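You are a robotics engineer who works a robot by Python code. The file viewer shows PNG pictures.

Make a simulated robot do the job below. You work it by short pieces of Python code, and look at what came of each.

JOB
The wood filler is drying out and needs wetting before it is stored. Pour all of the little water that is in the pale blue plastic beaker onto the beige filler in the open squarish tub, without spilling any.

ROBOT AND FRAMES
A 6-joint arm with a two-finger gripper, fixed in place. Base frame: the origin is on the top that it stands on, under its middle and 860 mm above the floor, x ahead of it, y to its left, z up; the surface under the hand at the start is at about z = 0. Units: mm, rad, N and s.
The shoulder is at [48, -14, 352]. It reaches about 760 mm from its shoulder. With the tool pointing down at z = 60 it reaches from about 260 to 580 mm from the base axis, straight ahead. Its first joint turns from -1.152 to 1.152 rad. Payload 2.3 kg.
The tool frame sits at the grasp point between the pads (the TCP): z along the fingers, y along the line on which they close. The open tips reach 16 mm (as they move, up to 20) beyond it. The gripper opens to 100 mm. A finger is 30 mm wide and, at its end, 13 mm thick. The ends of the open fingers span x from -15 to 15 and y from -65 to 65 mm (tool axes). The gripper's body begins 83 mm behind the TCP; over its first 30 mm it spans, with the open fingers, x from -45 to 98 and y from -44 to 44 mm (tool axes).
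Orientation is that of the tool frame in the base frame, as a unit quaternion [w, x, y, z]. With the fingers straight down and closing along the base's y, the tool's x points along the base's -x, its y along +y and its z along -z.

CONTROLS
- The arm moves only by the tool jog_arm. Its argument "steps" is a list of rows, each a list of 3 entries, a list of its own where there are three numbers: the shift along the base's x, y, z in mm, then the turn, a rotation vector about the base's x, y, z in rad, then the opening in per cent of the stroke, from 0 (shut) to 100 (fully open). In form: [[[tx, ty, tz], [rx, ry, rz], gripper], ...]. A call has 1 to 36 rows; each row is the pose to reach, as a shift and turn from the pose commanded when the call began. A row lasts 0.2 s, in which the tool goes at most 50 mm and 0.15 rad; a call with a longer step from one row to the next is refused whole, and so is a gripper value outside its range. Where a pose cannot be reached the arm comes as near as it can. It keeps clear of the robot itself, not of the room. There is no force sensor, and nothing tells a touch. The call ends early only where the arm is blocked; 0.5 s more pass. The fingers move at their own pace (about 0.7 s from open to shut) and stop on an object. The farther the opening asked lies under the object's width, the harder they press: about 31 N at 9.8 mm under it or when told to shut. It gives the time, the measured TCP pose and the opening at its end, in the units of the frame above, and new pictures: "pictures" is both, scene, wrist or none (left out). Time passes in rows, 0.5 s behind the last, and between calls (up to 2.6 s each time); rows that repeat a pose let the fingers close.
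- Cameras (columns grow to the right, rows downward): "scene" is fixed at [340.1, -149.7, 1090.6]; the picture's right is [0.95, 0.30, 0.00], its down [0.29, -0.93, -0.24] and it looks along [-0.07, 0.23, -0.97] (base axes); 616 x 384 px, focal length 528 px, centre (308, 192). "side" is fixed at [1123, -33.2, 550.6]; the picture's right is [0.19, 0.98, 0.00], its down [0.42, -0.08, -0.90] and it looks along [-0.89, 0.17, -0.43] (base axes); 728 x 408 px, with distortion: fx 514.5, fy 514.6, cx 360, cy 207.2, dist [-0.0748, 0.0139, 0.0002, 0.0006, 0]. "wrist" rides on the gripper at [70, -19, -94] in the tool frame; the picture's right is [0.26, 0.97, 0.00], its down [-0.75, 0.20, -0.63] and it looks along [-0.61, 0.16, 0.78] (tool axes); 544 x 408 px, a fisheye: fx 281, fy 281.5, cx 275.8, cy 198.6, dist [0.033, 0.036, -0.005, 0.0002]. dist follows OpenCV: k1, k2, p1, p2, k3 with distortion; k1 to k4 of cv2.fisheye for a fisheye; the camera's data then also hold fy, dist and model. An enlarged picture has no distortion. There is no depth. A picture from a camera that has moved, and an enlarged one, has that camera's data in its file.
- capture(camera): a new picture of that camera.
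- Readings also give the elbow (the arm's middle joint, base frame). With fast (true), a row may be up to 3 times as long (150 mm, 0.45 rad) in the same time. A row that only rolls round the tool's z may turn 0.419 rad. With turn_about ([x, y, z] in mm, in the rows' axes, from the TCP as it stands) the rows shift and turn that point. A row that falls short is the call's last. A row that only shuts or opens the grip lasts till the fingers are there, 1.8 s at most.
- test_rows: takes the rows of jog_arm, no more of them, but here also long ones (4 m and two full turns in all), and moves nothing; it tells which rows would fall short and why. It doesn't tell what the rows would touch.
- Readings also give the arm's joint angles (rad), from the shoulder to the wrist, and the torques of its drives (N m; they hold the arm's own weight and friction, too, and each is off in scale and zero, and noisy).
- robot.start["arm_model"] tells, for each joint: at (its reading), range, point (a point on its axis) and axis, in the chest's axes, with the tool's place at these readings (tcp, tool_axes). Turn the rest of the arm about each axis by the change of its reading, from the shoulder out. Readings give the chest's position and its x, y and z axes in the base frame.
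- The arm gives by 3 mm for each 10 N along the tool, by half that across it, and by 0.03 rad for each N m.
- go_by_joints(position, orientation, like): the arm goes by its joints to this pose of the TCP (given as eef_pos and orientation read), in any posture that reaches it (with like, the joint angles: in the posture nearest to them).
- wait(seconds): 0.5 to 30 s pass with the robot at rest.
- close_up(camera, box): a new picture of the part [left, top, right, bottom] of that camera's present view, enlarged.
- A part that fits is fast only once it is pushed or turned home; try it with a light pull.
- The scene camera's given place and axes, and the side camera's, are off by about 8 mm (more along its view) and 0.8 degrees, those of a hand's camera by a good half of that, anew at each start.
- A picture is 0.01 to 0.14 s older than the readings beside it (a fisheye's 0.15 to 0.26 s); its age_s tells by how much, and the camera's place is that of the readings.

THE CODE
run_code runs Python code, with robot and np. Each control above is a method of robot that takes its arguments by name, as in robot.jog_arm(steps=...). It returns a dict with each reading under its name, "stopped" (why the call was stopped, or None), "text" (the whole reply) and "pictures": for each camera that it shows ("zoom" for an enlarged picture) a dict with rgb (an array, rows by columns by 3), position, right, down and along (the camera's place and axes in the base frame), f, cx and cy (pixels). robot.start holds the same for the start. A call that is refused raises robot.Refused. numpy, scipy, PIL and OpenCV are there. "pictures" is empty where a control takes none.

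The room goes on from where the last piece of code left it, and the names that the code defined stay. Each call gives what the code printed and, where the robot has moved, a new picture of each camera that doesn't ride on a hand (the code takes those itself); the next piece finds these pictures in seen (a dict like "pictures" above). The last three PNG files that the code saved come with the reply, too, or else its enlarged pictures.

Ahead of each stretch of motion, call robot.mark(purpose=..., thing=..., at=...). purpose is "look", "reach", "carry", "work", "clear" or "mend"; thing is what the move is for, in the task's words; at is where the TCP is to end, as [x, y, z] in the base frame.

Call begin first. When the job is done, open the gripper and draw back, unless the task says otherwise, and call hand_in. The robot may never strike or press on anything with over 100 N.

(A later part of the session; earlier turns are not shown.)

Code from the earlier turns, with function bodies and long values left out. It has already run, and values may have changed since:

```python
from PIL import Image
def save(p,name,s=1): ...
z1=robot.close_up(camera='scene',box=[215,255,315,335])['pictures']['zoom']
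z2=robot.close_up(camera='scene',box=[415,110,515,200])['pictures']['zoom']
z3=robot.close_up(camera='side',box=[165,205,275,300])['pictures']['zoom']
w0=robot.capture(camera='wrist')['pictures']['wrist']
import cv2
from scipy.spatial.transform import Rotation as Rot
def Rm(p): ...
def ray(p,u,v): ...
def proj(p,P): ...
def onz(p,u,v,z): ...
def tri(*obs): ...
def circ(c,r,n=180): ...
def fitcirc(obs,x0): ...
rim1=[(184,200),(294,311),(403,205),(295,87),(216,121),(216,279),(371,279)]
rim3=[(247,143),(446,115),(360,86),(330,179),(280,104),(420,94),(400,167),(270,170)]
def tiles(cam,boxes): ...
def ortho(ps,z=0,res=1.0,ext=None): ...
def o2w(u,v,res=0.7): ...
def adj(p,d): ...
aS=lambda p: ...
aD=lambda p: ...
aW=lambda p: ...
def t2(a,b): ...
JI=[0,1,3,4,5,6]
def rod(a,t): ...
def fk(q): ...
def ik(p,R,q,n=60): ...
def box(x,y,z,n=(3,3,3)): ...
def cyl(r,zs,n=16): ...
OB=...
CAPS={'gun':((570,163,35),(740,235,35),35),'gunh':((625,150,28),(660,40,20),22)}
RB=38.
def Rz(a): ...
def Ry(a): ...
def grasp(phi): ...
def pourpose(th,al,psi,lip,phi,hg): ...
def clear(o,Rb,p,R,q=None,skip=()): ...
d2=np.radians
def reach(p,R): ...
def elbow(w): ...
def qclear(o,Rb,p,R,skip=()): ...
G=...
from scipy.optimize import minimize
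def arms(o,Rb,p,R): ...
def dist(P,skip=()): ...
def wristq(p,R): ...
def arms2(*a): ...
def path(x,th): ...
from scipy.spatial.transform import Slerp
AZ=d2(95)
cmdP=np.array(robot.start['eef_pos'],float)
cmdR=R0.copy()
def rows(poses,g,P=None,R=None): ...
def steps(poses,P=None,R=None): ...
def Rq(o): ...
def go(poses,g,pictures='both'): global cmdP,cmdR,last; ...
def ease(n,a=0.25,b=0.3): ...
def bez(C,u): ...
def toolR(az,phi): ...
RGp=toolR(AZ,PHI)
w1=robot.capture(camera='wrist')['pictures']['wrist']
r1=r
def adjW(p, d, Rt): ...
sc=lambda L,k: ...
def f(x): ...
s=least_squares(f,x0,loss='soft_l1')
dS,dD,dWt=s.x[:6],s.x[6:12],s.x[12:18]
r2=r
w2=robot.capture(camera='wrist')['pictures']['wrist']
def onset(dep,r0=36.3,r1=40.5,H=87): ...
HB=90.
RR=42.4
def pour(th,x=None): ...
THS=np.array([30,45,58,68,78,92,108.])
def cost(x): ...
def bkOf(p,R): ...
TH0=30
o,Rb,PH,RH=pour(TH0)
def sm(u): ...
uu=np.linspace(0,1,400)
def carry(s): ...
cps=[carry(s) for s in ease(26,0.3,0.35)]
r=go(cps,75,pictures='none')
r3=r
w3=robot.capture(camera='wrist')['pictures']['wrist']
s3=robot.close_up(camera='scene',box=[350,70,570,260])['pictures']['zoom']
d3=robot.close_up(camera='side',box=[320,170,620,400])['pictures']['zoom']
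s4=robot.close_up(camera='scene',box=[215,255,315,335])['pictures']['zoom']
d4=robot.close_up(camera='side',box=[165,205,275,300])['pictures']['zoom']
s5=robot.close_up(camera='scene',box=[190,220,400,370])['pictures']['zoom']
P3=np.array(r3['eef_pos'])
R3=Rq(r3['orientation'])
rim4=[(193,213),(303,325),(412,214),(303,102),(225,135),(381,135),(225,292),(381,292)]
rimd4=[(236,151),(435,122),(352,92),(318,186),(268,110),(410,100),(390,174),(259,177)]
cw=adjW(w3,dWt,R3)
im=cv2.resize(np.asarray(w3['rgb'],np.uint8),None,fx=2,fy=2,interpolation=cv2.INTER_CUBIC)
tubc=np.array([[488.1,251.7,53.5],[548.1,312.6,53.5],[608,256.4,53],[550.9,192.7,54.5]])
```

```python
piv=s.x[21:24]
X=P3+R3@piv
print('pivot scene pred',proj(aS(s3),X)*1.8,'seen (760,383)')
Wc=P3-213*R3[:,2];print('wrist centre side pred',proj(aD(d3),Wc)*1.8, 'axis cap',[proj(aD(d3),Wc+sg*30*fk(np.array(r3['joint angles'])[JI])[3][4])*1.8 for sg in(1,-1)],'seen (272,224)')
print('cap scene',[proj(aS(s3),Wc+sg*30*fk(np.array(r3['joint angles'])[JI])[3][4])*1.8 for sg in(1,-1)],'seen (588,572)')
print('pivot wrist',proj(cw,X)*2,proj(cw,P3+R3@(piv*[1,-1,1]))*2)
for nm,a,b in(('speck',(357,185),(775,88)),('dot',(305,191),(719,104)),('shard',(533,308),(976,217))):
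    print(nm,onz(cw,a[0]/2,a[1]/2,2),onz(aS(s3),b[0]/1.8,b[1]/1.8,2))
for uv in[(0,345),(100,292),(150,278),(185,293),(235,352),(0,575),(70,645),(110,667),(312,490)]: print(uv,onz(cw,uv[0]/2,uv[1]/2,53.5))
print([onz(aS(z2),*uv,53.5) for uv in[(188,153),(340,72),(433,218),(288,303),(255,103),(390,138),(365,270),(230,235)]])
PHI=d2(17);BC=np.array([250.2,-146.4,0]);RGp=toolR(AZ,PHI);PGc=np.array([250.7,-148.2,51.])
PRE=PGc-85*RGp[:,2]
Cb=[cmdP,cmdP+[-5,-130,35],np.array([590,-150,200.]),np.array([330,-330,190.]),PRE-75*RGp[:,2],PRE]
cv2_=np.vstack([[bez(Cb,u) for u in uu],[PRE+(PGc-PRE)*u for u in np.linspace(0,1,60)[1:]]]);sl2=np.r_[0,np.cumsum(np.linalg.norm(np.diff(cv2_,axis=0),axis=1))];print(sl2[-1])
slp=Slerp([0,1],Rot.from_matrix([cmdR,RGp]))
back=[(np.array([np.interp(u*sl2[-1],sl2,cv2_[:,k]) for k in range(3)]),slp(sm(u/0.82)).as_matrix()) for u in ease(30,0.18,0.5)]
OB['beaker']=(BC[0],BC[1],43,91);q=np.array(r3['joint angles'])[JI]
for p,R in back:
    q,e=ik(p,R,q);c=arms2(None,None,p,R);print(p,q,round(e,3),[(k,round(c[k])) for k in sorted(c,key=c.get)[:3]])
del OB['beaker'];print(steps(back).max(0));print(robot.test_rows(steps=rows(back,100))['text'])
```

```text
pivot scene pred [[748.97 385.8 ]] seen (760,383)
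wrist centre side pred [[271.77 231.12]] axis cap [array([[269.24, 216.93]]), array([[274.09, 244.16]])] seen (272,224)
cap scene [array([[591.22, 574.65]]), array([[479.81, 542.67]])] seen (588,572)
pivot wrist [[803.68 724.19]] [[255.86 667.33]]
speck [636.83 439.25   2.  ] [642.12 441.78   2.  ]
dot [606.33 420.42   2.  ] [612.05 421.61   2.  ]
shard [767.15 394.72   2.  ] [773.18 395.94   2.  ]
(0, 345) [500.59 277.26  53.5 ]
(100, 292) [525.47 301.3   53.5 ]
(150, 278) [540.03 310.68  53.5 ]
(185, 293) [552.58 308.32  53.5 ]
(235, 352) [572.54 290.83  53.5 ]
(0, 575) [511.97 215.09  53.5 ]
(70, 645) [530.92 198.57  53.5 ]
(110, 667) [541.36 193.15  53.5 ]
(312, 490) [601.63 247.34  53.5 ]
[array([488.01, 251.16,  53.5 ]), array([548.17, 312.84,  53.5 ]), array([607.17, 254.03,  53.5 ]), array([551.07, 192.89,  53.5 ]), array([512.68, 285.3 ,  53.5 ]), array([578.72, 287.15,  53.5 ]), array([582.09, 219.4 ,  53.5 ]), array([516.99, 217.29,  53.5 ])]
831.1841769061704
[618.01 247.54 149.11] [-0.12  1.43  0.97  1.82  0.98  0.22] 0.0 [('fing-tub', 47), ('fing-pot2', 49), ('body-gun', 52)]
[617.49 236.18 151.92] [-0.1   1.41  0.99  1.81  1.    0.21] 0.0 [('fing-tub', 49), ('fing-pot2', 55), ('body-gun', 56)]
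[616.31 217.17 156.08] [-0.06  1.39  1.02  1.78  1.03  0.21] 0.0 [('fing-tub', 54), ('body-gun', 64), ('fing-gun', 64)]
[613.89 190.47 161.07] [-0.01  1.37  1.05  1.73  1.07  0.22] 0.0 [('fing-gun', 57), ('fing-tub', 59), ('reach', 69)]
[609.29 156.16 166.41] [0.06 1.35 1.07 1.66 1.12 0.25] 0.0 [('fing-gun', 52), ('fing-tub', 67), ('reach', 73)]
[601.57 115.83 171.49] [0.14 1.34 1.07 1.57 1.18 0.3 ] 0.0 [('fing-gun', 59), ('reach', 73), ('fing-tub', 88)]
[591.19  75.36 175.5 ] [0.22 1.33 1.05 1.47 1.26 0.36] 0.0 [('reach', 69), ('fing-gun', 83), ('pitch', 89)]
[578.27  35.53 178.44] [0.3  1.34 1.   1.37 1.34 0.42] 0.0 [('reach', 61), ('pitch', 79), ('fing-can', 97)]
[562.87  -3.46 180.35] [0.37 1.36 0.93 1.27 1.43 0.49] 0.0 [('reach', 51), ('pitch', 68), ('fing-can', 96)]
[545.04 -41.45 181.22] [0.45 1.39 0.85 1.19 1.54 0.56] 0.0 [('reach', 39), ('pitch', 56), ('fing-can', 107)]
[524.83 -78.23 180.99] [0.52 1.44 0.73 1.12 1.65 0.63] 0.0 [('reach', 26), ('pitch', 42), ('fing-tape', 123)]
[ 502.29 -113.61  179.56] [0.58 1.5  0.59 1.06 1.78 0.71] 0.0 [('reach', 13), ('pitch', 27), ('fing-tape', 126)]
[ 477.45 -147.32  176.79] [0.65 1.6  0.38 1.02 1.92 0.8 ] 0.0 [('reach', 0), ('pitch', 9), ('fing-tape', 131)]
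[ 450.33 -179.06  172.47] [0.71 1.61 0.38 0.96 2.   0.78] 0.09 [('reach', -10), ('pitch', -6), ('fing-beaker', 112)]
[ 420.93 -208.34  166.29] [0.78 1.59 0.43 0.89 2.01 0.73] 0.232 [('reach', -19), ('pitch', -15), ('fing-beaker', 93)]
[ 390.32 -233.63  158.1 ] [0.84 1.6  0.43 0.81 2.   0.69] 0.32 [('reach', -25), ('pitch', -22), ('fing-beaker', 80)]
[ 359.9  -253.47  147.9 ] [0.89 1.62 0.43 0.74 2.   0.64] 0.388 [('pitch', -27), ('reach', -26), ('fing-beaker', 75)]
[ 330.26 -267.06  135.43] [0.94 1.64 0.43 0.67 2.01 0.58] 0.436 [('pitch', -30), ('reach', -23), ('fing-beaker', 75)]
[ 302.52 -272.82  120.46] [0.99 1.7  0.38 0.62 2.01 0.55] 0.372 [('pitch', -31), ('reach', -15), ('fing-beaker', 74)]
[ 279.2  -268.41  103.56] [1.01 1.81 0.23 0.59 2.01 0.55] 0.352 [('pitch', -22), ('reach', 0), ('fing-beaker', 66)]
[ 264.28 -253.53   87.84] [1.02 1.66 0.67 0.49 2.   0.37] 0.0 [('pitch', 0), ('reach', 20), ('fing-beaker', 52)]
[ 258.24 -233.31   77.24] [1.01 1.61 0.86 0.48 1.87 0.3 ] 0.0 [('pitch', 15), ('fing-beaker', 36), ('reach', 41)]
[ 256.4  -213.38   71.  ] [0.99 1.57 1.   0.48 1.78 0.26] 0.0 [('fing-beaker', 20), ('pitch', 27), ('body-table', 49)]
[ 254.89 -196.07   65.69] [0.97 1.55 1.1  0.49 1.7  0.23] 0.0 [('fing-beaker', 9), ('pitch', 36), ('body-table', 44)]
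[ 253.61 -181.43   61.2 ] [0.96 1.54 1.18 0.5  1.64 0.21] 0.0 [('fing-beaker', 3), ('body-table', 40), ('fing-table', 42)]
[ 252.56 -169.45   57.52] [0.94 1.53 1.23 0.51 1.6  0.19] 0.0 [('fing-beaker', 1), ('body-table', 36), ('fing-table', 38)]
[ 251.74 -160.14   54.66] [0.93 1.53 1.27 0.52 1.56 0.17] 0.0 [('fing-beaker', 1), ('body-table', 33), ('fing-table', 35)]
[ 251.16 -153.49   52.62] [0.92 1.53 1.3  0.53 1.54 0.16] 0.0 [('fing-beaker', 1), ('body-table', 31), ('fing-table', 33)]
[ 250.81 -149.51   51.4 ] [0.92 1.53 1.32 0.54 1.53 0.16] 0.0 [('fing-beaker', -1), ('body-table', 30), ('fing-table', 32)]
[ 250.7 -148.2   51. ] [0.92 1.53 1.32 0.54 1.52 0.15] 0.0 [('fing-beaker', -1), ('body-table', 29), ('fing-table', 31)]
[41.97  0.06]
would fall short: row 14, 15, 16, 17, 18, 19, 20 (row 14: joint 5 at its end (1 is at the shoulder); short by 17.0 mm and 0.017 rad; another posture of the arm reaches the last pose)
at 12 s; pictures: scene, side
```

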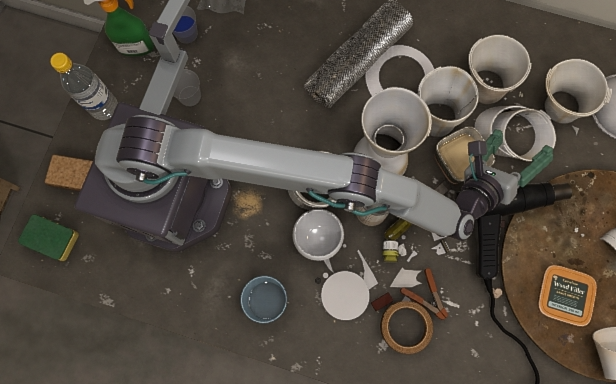

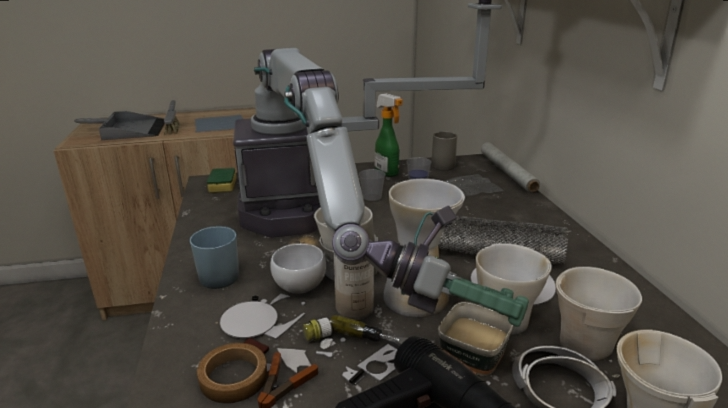

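```python
for w_,r_ in((w0,robot.start),(w1,r1),(w2,r2),(w3,r3)):
    Rt=Rq(r_['orientation']);Pt=np.array(r_['eef_pos']);print(Rt.T@(w_['position']-Pt),(Rt.T@w_['along']*100),proj(adjW(w_,dWt,Rt),Pt+Rt@piv)*2)
AZ=d2(88);RGp=toolR(AZ,PHI);PGc=np.array([250.2,-148.2,51.]);PRE=PGc-75*RGp[:,2]
Cb=[cmdP,cmdP+[-10,-140,35],np.array([510,-30,200.]),np.array([290,-200,200.]),PRE-50*RGp[:,2]+[0,0,12],PRE]
cv2_=np.vstack([[bez(Cb,u) for u in uu],[PRE+(PGc-PRE)*u for u in np.linspace(0,1,60)[1:]]]);sl2=np.r_[0,np.cumsum(np.linalg.norm(np.diff(cv2_,axis=0),axis=1))];print(sl2[-1])
slp=Slerp([0,1],Rot.from_matrix([cmdR,RGp]))
back=[(np.array([np.interp(u*sl2[-1],sl2,cv2_[:,k]) for k in range(3)]),slp(sm(u/0.88)).as_matrix()) for u in ease(29,0.18,0.55)]
OB['beaker']=(BC[0],BC[1],43,91);q=np.array(r3['joint angles'])[JI]
for p,R in back:
    q,e=ik(p,R,q);c=arms2(None,None,p,R);print(p,q,round(e,3),[(k,round(c[k])) for k in sorted(c,key=c.get)[:3]])
del OB['beaker'];print(steps(back).max(0));print(robot.test_rows(steps=rows(back,100))['text'])
```

```text
[ 71.5 -19.  -93.8] [-60.84  16.26  77.68] [[792.08 738.44]]
[ 71.02 -17.91 -94.35] [-60.89  16.31  77.63] [[785.87 733.15]]
[ 72.3  -18.88 -94.39] [-60.91  15.88  77.7 ] [[788.99 736.66]]
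[ 69.59 -19.89 -95.03] [-60.74  16.37  77.74] [[803.68 724.19]]
748.2651542232785
[617.86 247.53 149.06] [-0.12  1.43  0.97  1.82  0.98  0.22] 0.0 [('fing-tub', 46), ('fing-pot2', 48), ('body-gun', 52)]
[616.66 236.19 151.81] [-0.1   1.41  1.    1.81  1.    0.21] 0.0 [('fing-tub', 49), ('fing-pot2', 54), ('body-gun', 55)]
[613.64 217.41 156.15] [-0.06  1.38  1.05  1.79  1.03  0.19] 0.0 [('fing-tub', 54), ('body-gun', 63), ('fing-pot2', 65)]
[607.36 191.44 161.7 ] [-0.01  1.35  1.11  1.75  1.07  0.18] 0.0 [('fing-gun', 59), ('fing-tub', 60), ('cam-tall', 74)]
[596.09 158.81 167.88] [0.05 1.3  1.19 1.7  1.12 0.17] 0.0 [('fing-gun', 56), ('fing-tub', 67), ('body-can', 85)]
[579.37 122.44 173.67] [0.13 1.26 1.27 1.63 1.18 0.17] 0.0 [('fing-gun', 65), ('fing-can', 82), ('body-can', 84)]
[559.44  87.32 178.07] [0.21 1.22 1.33 1.55 1.23 0.18] 0.0 [('fing-can', 70), ('body-can', 86), ('fing-gun', 89)]
[537.11  53.52 181.1 ] [0.29 1.2  1.38 1.46 1.28 0.19] 0.0 [('fing-can', 53), ('pitch', 86), ('body-can', 99)]
[512.97  20.88 182.79] [0.37 1.18 1.42 1.37 1.34 0.21] 0.0 [('fing-can', 42), ('pitch', 80), ('fing-tall', 117)]
[487.44 -10.72 183.11] [0.45 1.17 1.44 1.27 1.39 0.23] 0.0 [('fing-can', 50), ('pitch', 74), ('fing-bowl', 110)]
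[460.86 -41.43 182.03] [0.52 1.17 1.45 1.17 1.44 0.25] 0.0 [('pitch', 67), ('fing-can', 74), ('fing-bowl', 95)]
[433.47 -71.33 179.44] [0.6  1.17 1.44 1.07 1.49 0.28] 0.0 [('pitch', 61), ('fing-bowl', 88), ('fing-can', 107)]
[ 405.48 -100.47  175.18] [0.68 1.19 1.43 0.97 1.54 0.29] 0.0 [('pitch', 55), ('fing-beaker', 88), ('fing-bowl', 90)]
[ 377.91 -128.06  169.2 ] [0.75 1.22 1.4  0.88 1.59 0.31] 0.0 [('pitch', 49), ('fing-beaker', 62), ('body-beaker', 92)]
[ 351.92 -153.16  161.63] [0.82 1.25 1.35 0.8  1.63 0.32] 0.0 [('pitch', 44), ('fing-beaker', 46), ('body-beaker', 90)]
[ 327.71 -175.77  152.46] [0.88 1.29 1.31 0.73 1.67 0.32] 0.0 [('fing-beaker', 39), ('pitch', 39), ('body-beaker', 95)]
[ 305.47 -195.74  141.58] [0.94 1.33 1.25 0.66 1.71 0.32] 0.0 [('fing-beaker', 29), ('pitch', 35), ('body-beaker', 103)]
[ 285.41 -212.74  128.74] [0.99 1.38 1.19 0.61 1.74 0.32] 0.0 [('fing-beaker', 20), ('pitch', 31), ('reach', 94)]
[ 267.92 -225.87  113.46] [1.03 1.44 1.12 0.57 1.76 0.31] 0.0 [('fing-beaker', 27), ('pitch', 29), ('reach', 82)]
[ 254.08 -232.42   95.  ] [1.06 1.5  1.07 0.54 1.77 0.29] 0.0 [('pitch', 28), ('fing-beaker', 34), ('reach', 73)]
[ 247.79 -225.05   76.62] [1.06 1.54 1.08 0.53 1.73 0.27] 0.0 [('fing-beaker', 29), ('pitch', 33), ('body-table', 55)]
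[ 248.12 -207.73   69.21] [1.04 1.53 1.16 0.54 1.66 0.24] 0.0 [('fing-beaker', 16), ('pitch', 41), ('body-table', 48)]
[ 248.67 -191.92   64.37] [1.02 1.52 1.24 0.55 1.6  0.21] 0.0 [('fing-beaker', 7), ('body-table', 43), ('fing-table', 45)]
[ 249.14 -178.55   60.28] [1.01 1.51 1.29 0.57 1.56 0.19] 0.0 [('fing-beaker', 2), ('body-table', 39), ('fing-table', 41)]
[ 249.52 -167.61   56.94] [0.99 1.51 1.34 0.58 1.52 0.17] 0.0 [('fing-beaker', 1), ('body-table', 35), ('fing-table', 37)]
[ 249.82 -159.1    54.34] [0.98 1.51 1.37 0.6  1.49 0.15] 0.0 [('fing-beaker', 1), ('body-table', 33), ('fing-table', 35)]
[ 250.03 -153.03   52.48] [0.97 1.51 1.39 0.6  1.47 0.14] 0.0 [('fing-beaker', 1), ('body-table', 31), ('fing-table', 33)]
[ 250.16 -149.4    51.37] [0.97 1.51 1.4  0.61 1.46 0.14] 0.0 [('fing-beaker', -1), ('body-table', 30), ('fing-table', 32)]
[ 250.2 -148.2   51. ] [0.97 1.51 1.41 0.61 1.46 0.14] 0.0 [('fing-beaker', -1), ('body-table', 29), ('fing-table', 31)]
[40.63  0.05]
every row is in reach
at 12 s; pictures: scene, side
```

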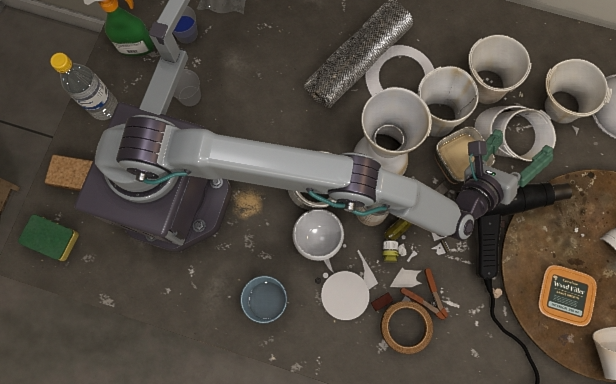

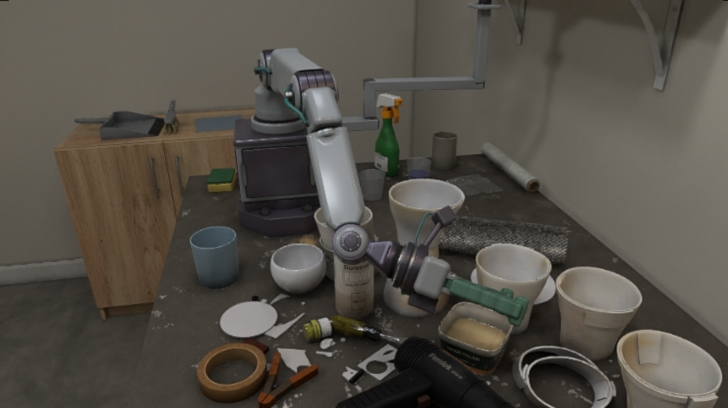

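```python
Cb=[cmdP,cmdP+[-10,-140,35],np.array([515,-35,200.]),np.array([295,-215,215.]),PRE-55*RGp[:,2]+[0,0,14],PRE]
cv2_=np.vstack([[bez(Cb,u) for u in uu],[PRE+(PGc-PRE)*u for u in np.linspace(0,1,60)[1:]]]);sl2=np.r_[0,np.cumsum(np.linalg.norm(np.diff(cv2_,axis=0),axis=1))]
back=[(np.array([np.interp(u*sl2[-1],sl2,cv2_[:,k]) for k in range(3)]),slp(sm(u/0.88)).as_matrix()) for u in ease(29,0.18,0.55)]
t=robot.test_rows(steps=rows(back,100))['text'];print(t)
assert t.startswith('every')
robot.mark(purpose='mend',thing='pale blue plastic beaker (left behind by the first grip)',at=[float(x) for x in PGc])
r=go(back+[back[-1]]*4,[100]*30+[50]*3,pictures='none');r5=r
w5=robot.capture(camera='wrist')['pictures']['wrist'];save(w5,'w5.png',2)
s5=robot.close_up(camera='scene',box=[215,262,315,352])['pictures']['zoom'];save(s5,'s5.png',2)
d5=robot.close_up(camera='side',box=[130,190,270,300])['pictures']['zoom'];save(d5,'d5.png',1.5)
```

```text
every row is in reach
time: 18.7
eef_pos: [248.3, -149.3, 51.8]
orientation: [-0.413, 0.577, 0.558, 0.429]
width: 82.9
joint angles: [0.97, 1.51, 0.0, 1.407, 0.609, 1.459, 0.131]
joint torques: [-0.04, -8.54, 0.14, -0.36, 0.2, 1.0, 0.07]
elbow: [196.0, -289.0, 345.2]
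joints allow a turn about the tool's z of: [2.793, -3.142]
chest position: [-0.3, 0.6, 351.7]
chest axes: [[1.0, 0.0, 0.0], [0.0, 1.0, 0.0], [0.0, 0.0, 1.0]]
stopped None err [-1.9 -1.1  0.8] [ 0.14 -0.13 -0.01]
at 19 s; pictures: scene, side, w5.png, s5.png, d5.png
```

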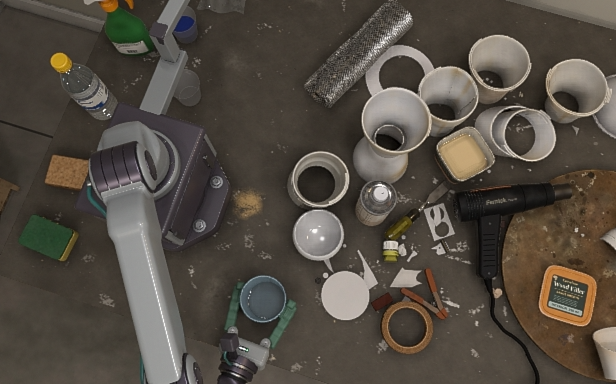

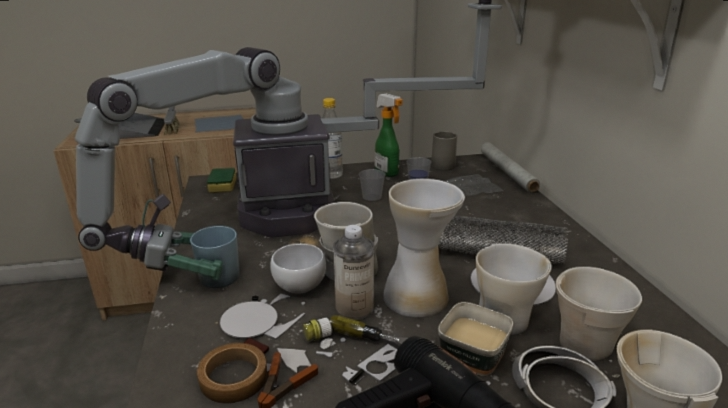

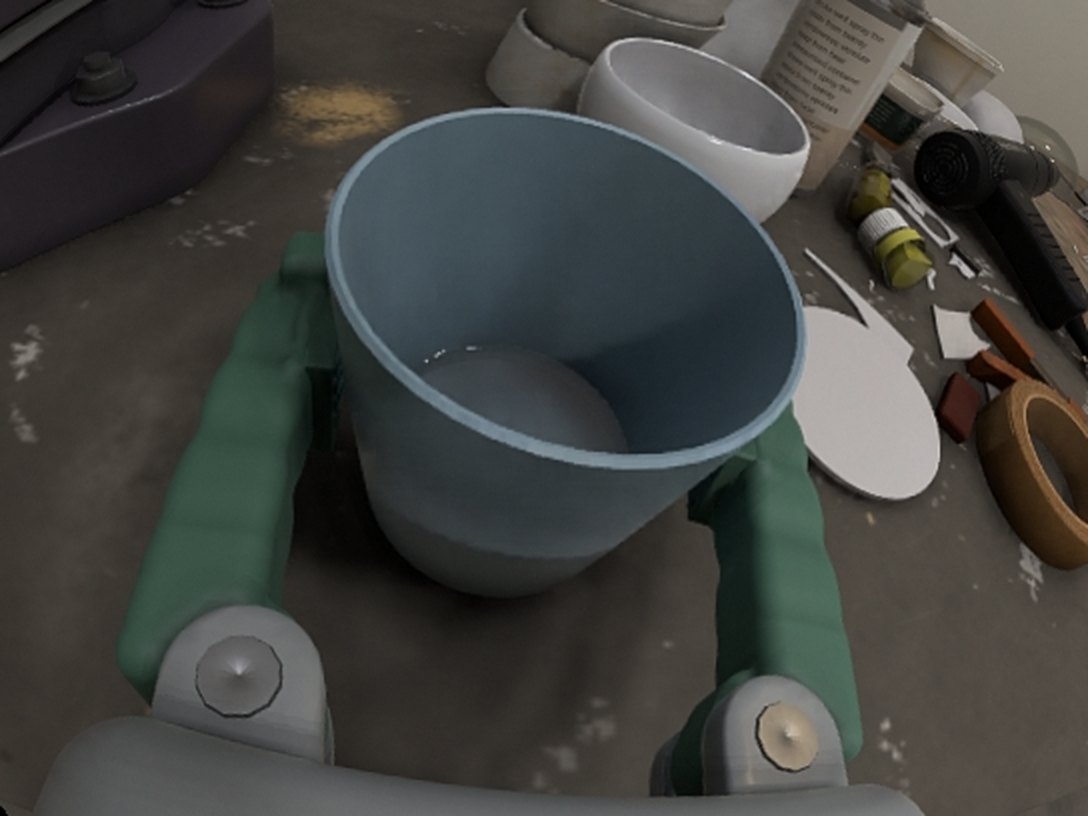

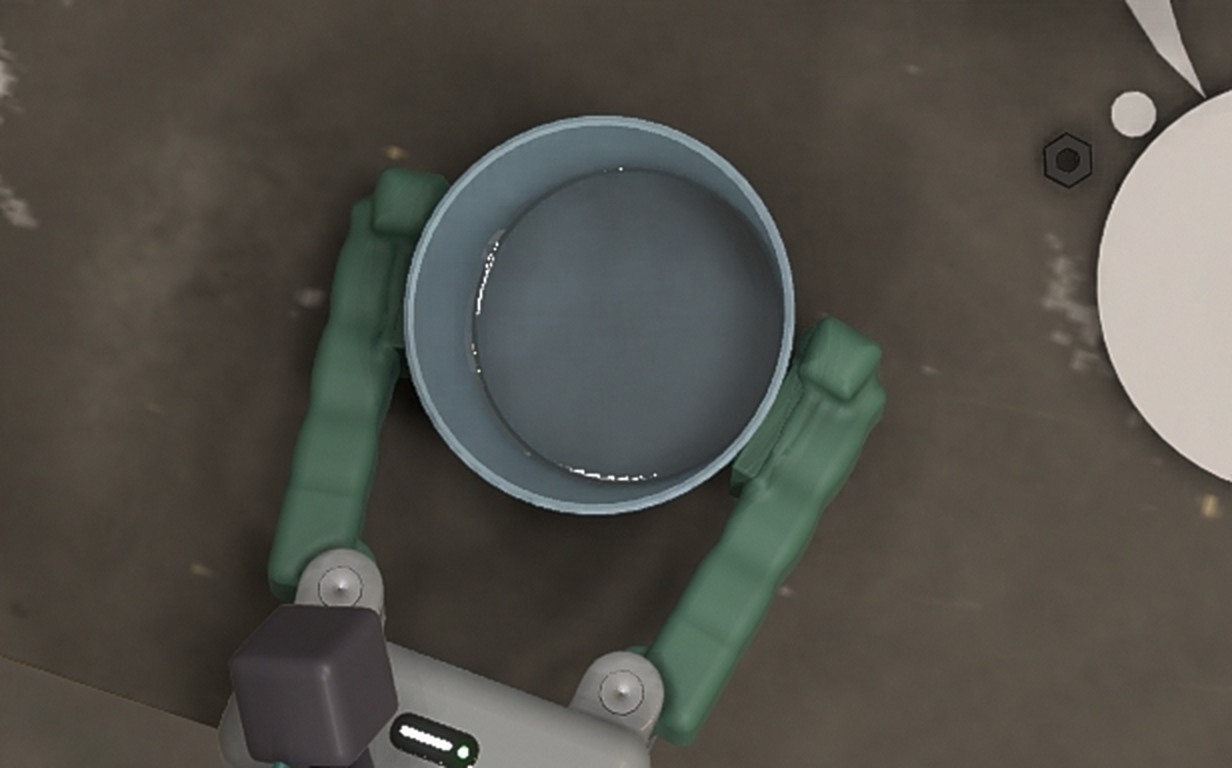

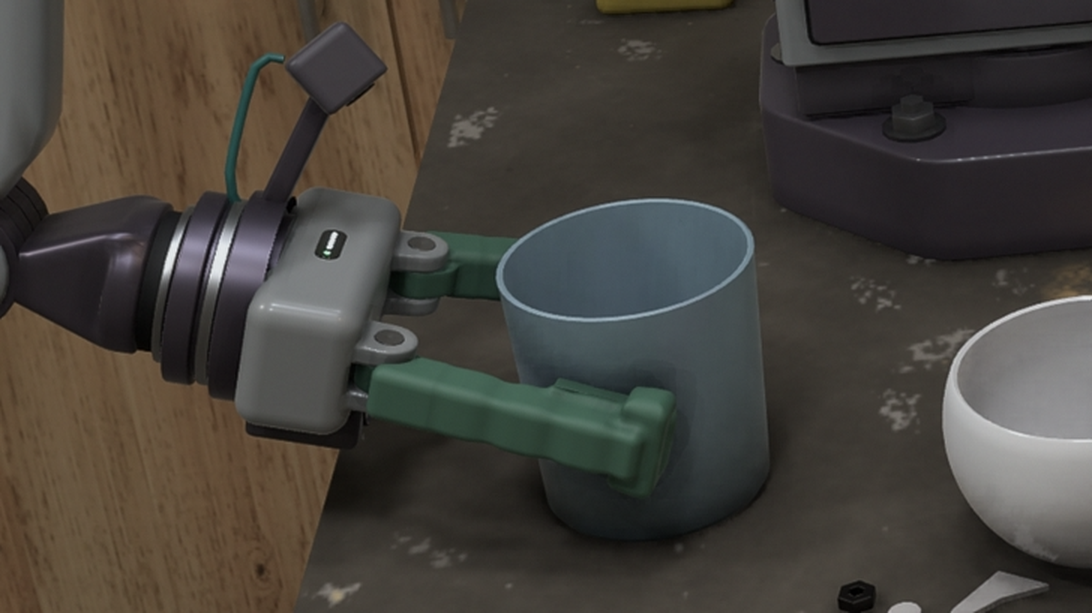

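```python
robot.mark(purpose='carry',thing='pale blue plastic beaker (first lift)',at=[float(x) for x in PGc+[0,0,20]])
r=go([(PGc+[0,0,20*u],RGp) for u in ease(4,0.4,0.4)],50,pictures='none');r6=r
w6=robot.capture(camera='wrist')['pictures']['wrist']
s6=robot.close_up(camera='scene',box=[215,262,315,352])['pictures']['zoom'];save(s6,'s6.png',2)
d6=robot.close_up(camera='side',box=[130,190,270,300])['pictures']['zoom'];save(d6,'d6.png',1.5)
Image.fromarray(np.hstack([w5['rgb'],w6['rgb']]).astype(np.uint8)).resize((1632,612),Image.LANCZOS).save('w56.png')
```

```text
time: 19.9
eef_pos: [249.5, -150.4, 72.2]
orientation: [-0.412, 0.578, 0.558, 0.429]
width: 82.9
joint angles: [0.97, 1.442, 0.0, 1.47, 0.609, 1.463, 0.134]
joint torques: [0.24, -9.04, 0.12, 0.15, 0.16, 1.12, 0.02]
elbow: [196.1, -287.2, 364.3]
joints allow a turn about the tool's z of: [2.793, -3.142]
chest position: [-0.3, 0.6, 351.7]
chest axes: [[1.0, 0.0, 0.0], [0.0, 1.0, 0.0], [0.0, 0.0, 1.0]]
stopped None err [-0.7 -2.2  1.2] [ 0.02 -0.14 -0.12]
at 20 s; pictures: scene, side, s6.png, d6.png, w56.png
```

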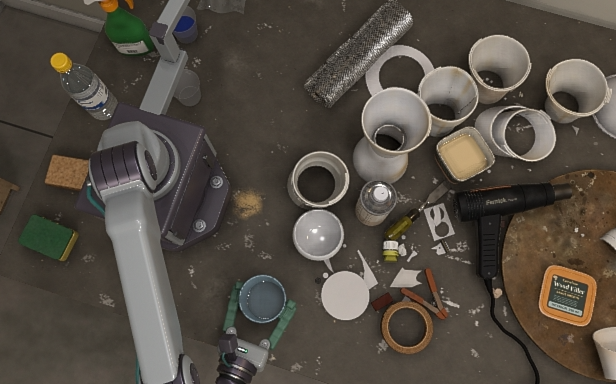

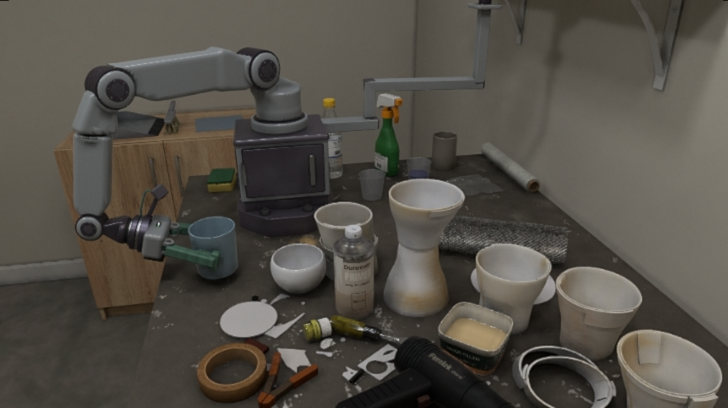

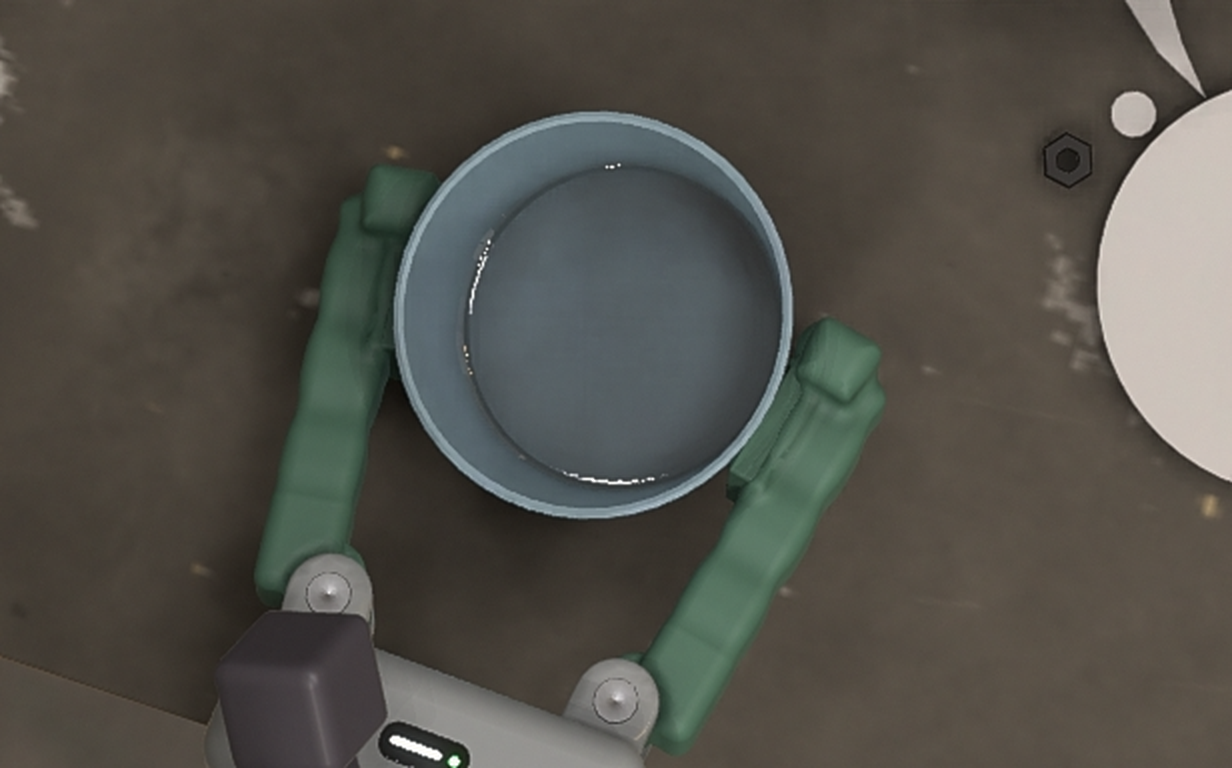

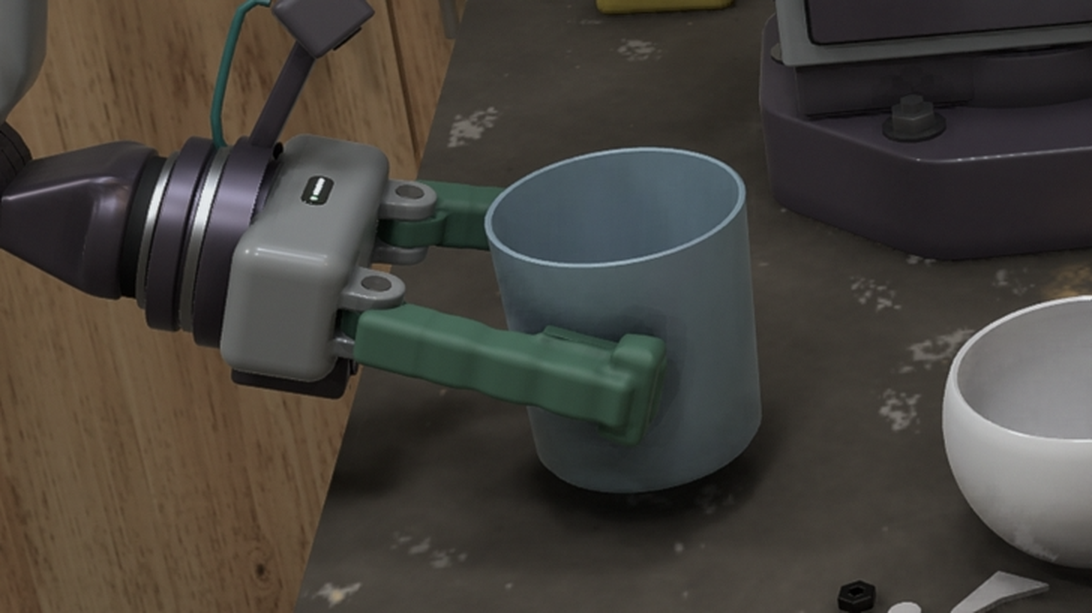

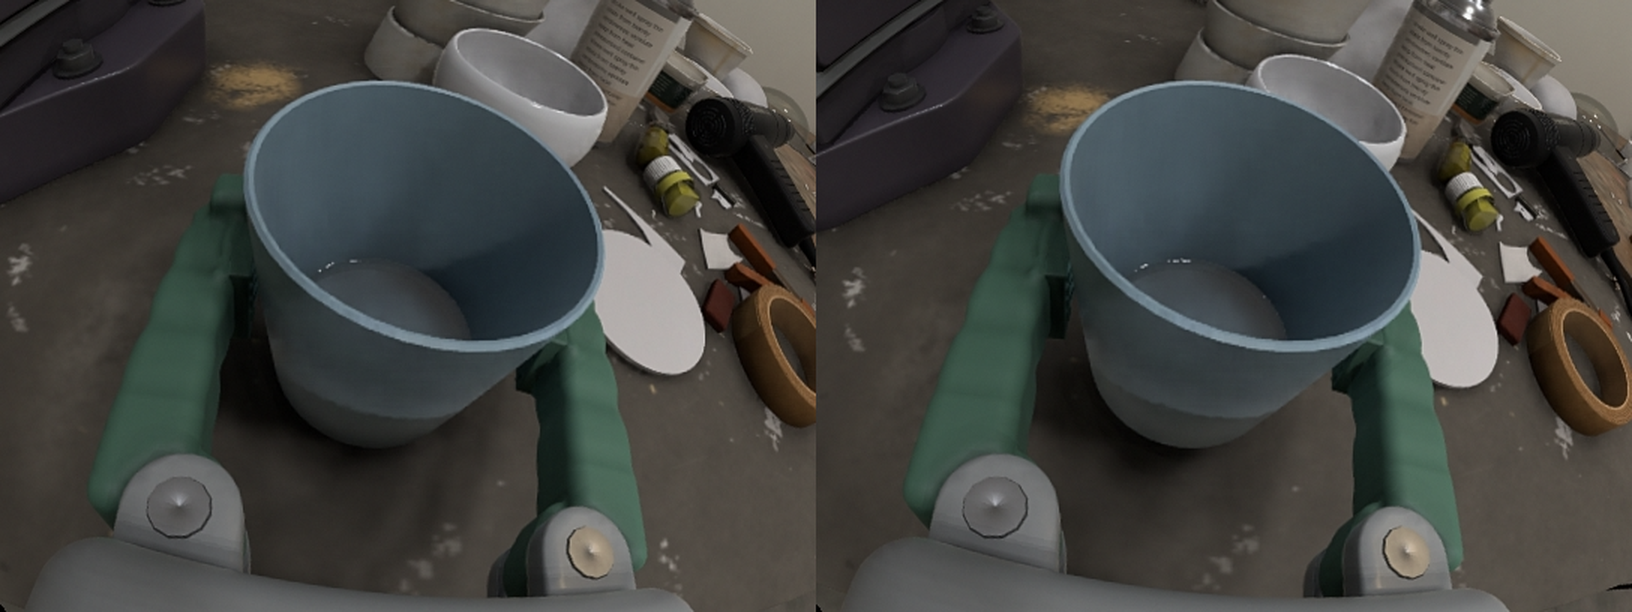

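```python
BC=onz(aS(s5),599/2,314.5/2,90)*[1,1,0];print(BC)
P5=np.array([249.3,-149.5,51.5]);Rb0=Rz(AZ);tRel=Rb0.T@(P5-BC);RRel=Rb0.T@RGp;print(tRel)
G['fing']=np.vstack([box((-15,15),(sg*42,sg*60),(0,18),(3,2,3)) for sg in(1,-1)]+[box((-10,10),(sg*40,sg*y),(z,z),(2,2,1)) for sg in(1,-1) for y,z in((59,-15),(57,-30),(54,-45),(52,-60),(50,-80))])
TUB=np.array([545.5,253.5,53.5]);OB['tub']=(545.5,253.5,58,54.5);OB['tall']=(385,218,65,206);OB['pot2']=(473,341,61,112);OB['can']=(396,92,30,157)
CAPS['gun']=((569,161,35),(739,233,35),35)
x0=np.array([173,5,81,-15.]);rr=minimize(cost,x0,method='Nelder-Mead',options=dict(maxfev=250,initial_simplex=x0+np.vstack([np.zeros(4),8*np.eye(4)])));XP=rr.x;print(XP)
q=np.array([-0.2,1.4,1.1,2.0,1.0,0])
for th in THS:
    a=pour(th);q,e=ik(a[2],a[3],q);c=arms2(*a)
    print(th,a[2],'az',round(np.degrees(np.arctan2(a[3][1,2],a[3][0,2]))),'el',round(np.degrees(np.arcsin(a[3][2,2]))),q,round(e,3),[(k,round(c[k])) for k in sorted(c,key=c.get)[:5]])
o,Rb,PH,RH=pour(TH0)
u_=(TH0-68)/40;alH=d2(XP[0]+XP[1]*u_);psH=d2(XP[2]+XP[3]*u_)
Cc=[cmdP.copy(),cmdP+[5,0,110],np.array([340,-140,185.]),np.array([580,-60,185.]),PH+[-5,-130,30],PH]
cv=np.array([bez(Cc,u) for u in uu]);sl=np.r_[0,np.cumsum(np.linalg.norm(np.diff(cv,axis=0),axis=1))];print('len',sl[-1])
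cps=[carry(s_) for s_ in ease(25,0.3,0.35)]
q=np.array(r6['joint angles'])[JI]
for p,R in cps:
    q,e=ik(p,R,q);c=arms2(*bkOf(p,R),p,R);print(p,q,round(e,3),[(k,round(c[k])) for k in sorted(c,key=c.get)[:3]])
print(steps(cps).max(0))
print(robot.test_rows(steps=rows(cps+[pour(t)[2:] for t in (40,50,60,70,80,90,100,110)],50))['text'])
```

```text
[ 248.61 -146.11    0.  ]
[-3.37 -0.81 51.5 ]
[174.31   4.81  83.71 -13.6 ]
30.0 [612.12 237.95 148.06] az 65 el -11 [-0.09  1.47  0.95  1.84  1.08  0.17] 0.0 [('bk-gun', 29), ('bk-tub', 30), ('body-gun', 45), ('fing-tub', 48), ('bk-rings', 51)]
45.0 [613.96 239.9  139.94] az 68 el -11 [-0.08  1.55  0.8   1.77  1.11 -0.01] 0.0 [('bk-gun', 21), ('bk-tub', 27), ('fing-tub', 29), ('reach', 33), ('body-gun', 35)]
58.0 [612.25 242.09 135.42] az 70 el -11 [-0.08  1.58  0.74  1.72  1.12 -0.21] 0.0 [('bk-gun', 19), ('fing-tub', 19), ('reach', 26), ('body-gun', 30), ('fing-gun', 31)]
68.0 [608.88 243.91 132.98] az 71 el -12 [-0.09  1.58  0.75  1.71  1.12 -0.4 ] 0.0 [('fing-tub', 15), ('bk-gun', 21), ('fing-gun', 25), ('reach', 27), ('body-gun', 30)]
78.0 [603.83 245.73 133.92] az 71 el -13 [-0.09  1.54  0.82  1.72  1.11 -0.62] 0.0 [('fing-tub', 16), ('fing-gun', 24), ('bk-gun', 28), ('body-gun', 35), ('reach', 36)]
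92.0 [594.23 248.06 139.34] az 69 el -13 [-0.1   1.46  0.98  1.78  1.1  -0.98] 0.0 [('fing-tub', 21), ('fing-gun', 29), ('cam-tall', 32), ('bk-pot2', 38), ('bk-tub', 40)]
108.0 [580.38 250.08 147.05] az 66 el -13 [-0.12  1.38  1.19  1.91  1.1  -1.43] 0.0 [('cam-tall', 28), ('fing-tub', 29), ('bk-pot2', 30), ('bk-tub', 39), ('fing-gun', 40)]
len 632.2834948231266
[ 250.33 -148.2    73.53] [0.97 1.43 1.48 0.61 1.46 0.14] 0.0 [('bk-table', 22), ('body-table', 52), ('fing-table', 54)]
[ 250.96 -148.17   81.02] [0.96 1.41 1.5  0.61 1.46 0.14] 0.0 [('bk-table', 30), ('body-table', 59), ('fing-table', 61)]
[ 252.93 -147.98   93.38] [0.96 1.37 1.53 0.62 1.47 0.14] 0.0 [('bk-table', 42), ('pitch', 64), ('bk-bowl', 70)]
[ 258.17 -147.27  110.05] [0.95 1.32 1.56 0.63 1.48 0.16] 0.0 [('bk-table', 59), ('pitch', 62), ('bk-bowl', 69)]
[ 269.92 -145.09  129.02] [0.93 1.27 1.58 0.65 1.51 0.19] 0.0 [('pitch', 59), ('bk-bowl', 64), ('bk-table', 78)]
[ 290.54 -140.07  146.33] [0.88 1.22 1.57 0.69 1.54 0.23] 0.0 [('pitch', 55), ('bk-bowl', 61), ('bk-table', 95)]
[ 318.91 -131.34  159.4 ] [0.82 1.2  1.53 0.75 1.57 0.29] 0.0 [('pitch', 52), ('bk-bowl', 60), ('fing-bowl', 104)]
[ 352.32 -118.67  168.32] [0.76 1.2  1.48 0.82 1.59 0.35] 0.0 [('pitch', 50), ('bk-bowl', 62), ('fing-bowl', 99)]
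[ 386.02 -103.24  173.75] [0.69 1.21 1.41 0.9  1.59 0.42] 0.0 [('pitch', 49), ('bk-bowl', 68), ('fing-bowl', 96)]
[418.81 -85.42 176.94] [0.63 1.22 1.35 0.98 1.58 0.49] 0.0 [('pitch', 50), ('bk-bowl', 77), ('fing-bowl', 97)]
[450.3  -65.21 178.61] [0.56 1.24 1.28 1.05 1.56 0.55] 0.0 [('pitch', 52), ('bk-bowl', 90), ('bk-can', 94)]
[480.14 -42.57 179.16] [0.5  1.26 1.22 1.13 1.53 0.62] 0.0 [('pitch', 56), ('fing-can', 83), ('bk-can', 86)]
[507.91 -17.44 178.8 ] [0.43 1.28 1.16 1.19 1.5  0.67] 0.0 [('pitch', 61), ('fing-can', 71), ('bk-can', 85)]
[533.16  10.19 177.63] [0.37 1.31 1.1  1.26 1.45 0.73] 0.0 [('pitch', 66), ('fing-can', 69), ('reach', 79)]
[555.4   40.26 175.68] [0.3  1.33 1.05 1.32 1.4  0.77] 0.0 [('reach', 69), ('pitch', 72), ('fing-can', 77)]
[574.15  72.56 172.97] [0.23 1.36 1.   1.38 1.34 0.81] 0.0 [('reach', 61), ('bk-gun', 64), ('pitch', 79)]
[588.63 105.59 169.56] [0.17 1.38 0.98 1.45 1.28 0.78] 0.0 [('bk-gun', 49), ('reach', 57), ('bk-gunh', 70)]
[598.33 135.94 165.86] [0.11 1.39 0.97 1.52 1.22 0.69] 0.0 [('bk-gun', 40), ('reach', 57), ('bk-tub', 67)]
[604.43 162.8  162.07] [0.06 1.4  0.97 1.59 1.17 0.58] 0.0 [('bk-gun', 34), ('bk-tub', 56), ('reach', 57)]
[608.05 185.75 158.39] [0.01 1.42 0.97 1.66 1.14 0.47] 0.0 [('bk-gun', 29), ('bk-tub', 47), ('reach', 57)]
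[610.09 204.58 155.02] [-0.02  1.43  0.97  1.72  1.12  0.37] 0.0 [('bk-gun', 27), ('bk-tub', 40), ('reach', 56)]
[611.19 219.22 152.14] [-0.05  1.45  0.96  1.77  1.1   0.29] 0.0 [('bk-gun', 27), ('bk-tub', 35), ('body-gun', 54)]
[611.77 229.65 149.93] [-0.07  1.46  0.96  1.81  1.09  0.23] 0.0 [('bk-gun', 28), ('bk-tub', 32), ('body-gun', 49)]
[612.04 235.89 148.54] [-0.09  1.47  0.95  1.83  1.08  0.19] 0.0 [('bk-gun', 28), ('bk-tub', 30), ('body-gun', 46)]
[612.12 237.95 148.06] [-0.09  1.47  0.95  1.84  1.08  0.17] 0.0 [('bk-gun', 29), ('bk-tub', 30), ('body-gun', 45)]
[37.46  0.09]
every row is in reach
at 20 s; pictures: scene, side
```

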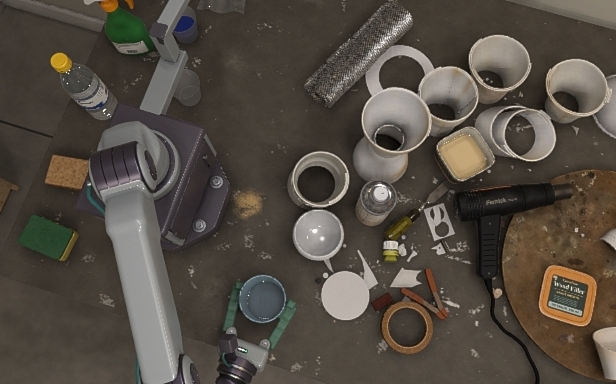

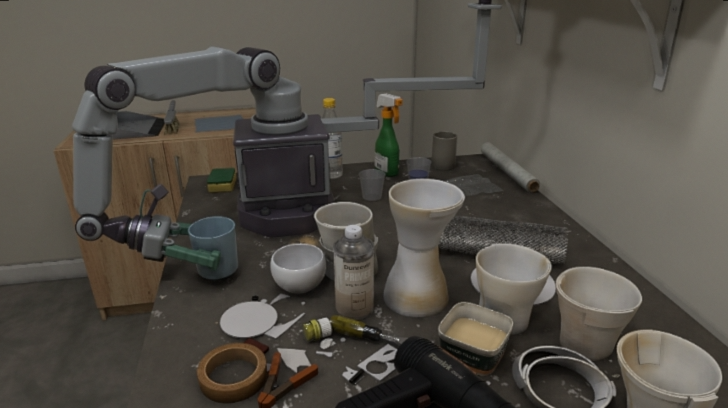

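```python
robot.mark(purpose='carry',thing='pale blue plastic beaker to the open tub of filler',at=[float(x) for x in PH])
r=go(cps,50,pictures='none');r7=r
w7=robot.capture(camera='wrist')['pictures']['wrist']
s7=robot.close_up(camera='scene',box=[410,95,550,225])['pictures']['zoom']
d7=robot.close_up(camera='side',box=[370,210,590,400])['pictures']['zoom']
def draw(p,pts,name,k):
    im=cv2.resize(np.asarray(p['rgb'],np.uint8),None,fx=k,fy=k,interpolation=cv2.INTER_CUBIC)
    for P,col in pts:
        for u,v in proj(p,P): cv2.circle(im,(int((u+.5)*k),int((v+.5)*k)),3,col,-1)
    Image.fromarray(im).save(name)
P7=np.array(r7['eef_pos']);R7=Rq(r7['orientation']);o,Rb=bkOf(P7,R7)
rimP=circ((0,0,HB),RR,24)@Rb.T+o;baseP=circ((0,0,0),RB,24)@Rb.T+o
ov=[(rimP,(255,0,0)),(baseP,(255,255,0)),(tubc-[3,0.5,0],(0,255,0))]
draw(adjW(w7,dWt,R7),ov,'w7.png',2);draw(aS(s7),ov,'s7.png',2);draw(aD(d7),ov,'d7.png',1.8)
```

```text
time: 25.3
eef_pos: [612.2, 238.1, 148.3]
orientation: [-0.19, 0.519, 0.574, 0.604]
width: 82.9
joint angles: [-0.093, 1.473, 0.0, 0.949, 1.843, 1.08, 0.176]
joint torques: [0.34, -11.46, 0.12, -2.62, 0.76, 0.99, 0.04]
elbow: [346.6, 31.9, 354.0]
joints allow a turn about the tool's z of: [2.793, -3.142]
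chest position: [-0.3, 0.6, 351.7]
chest axes: [[1.0, 0.0, 0.0], [0.0, 1.0, 0.0], [0.0, 0.0, 1.0]]
stopped None err [0.08 0.15 0.24] [ 0.01  0.02 -0.11]
at 25 s; pictures: scene, side, w7.png, s7.png, d7.png
```

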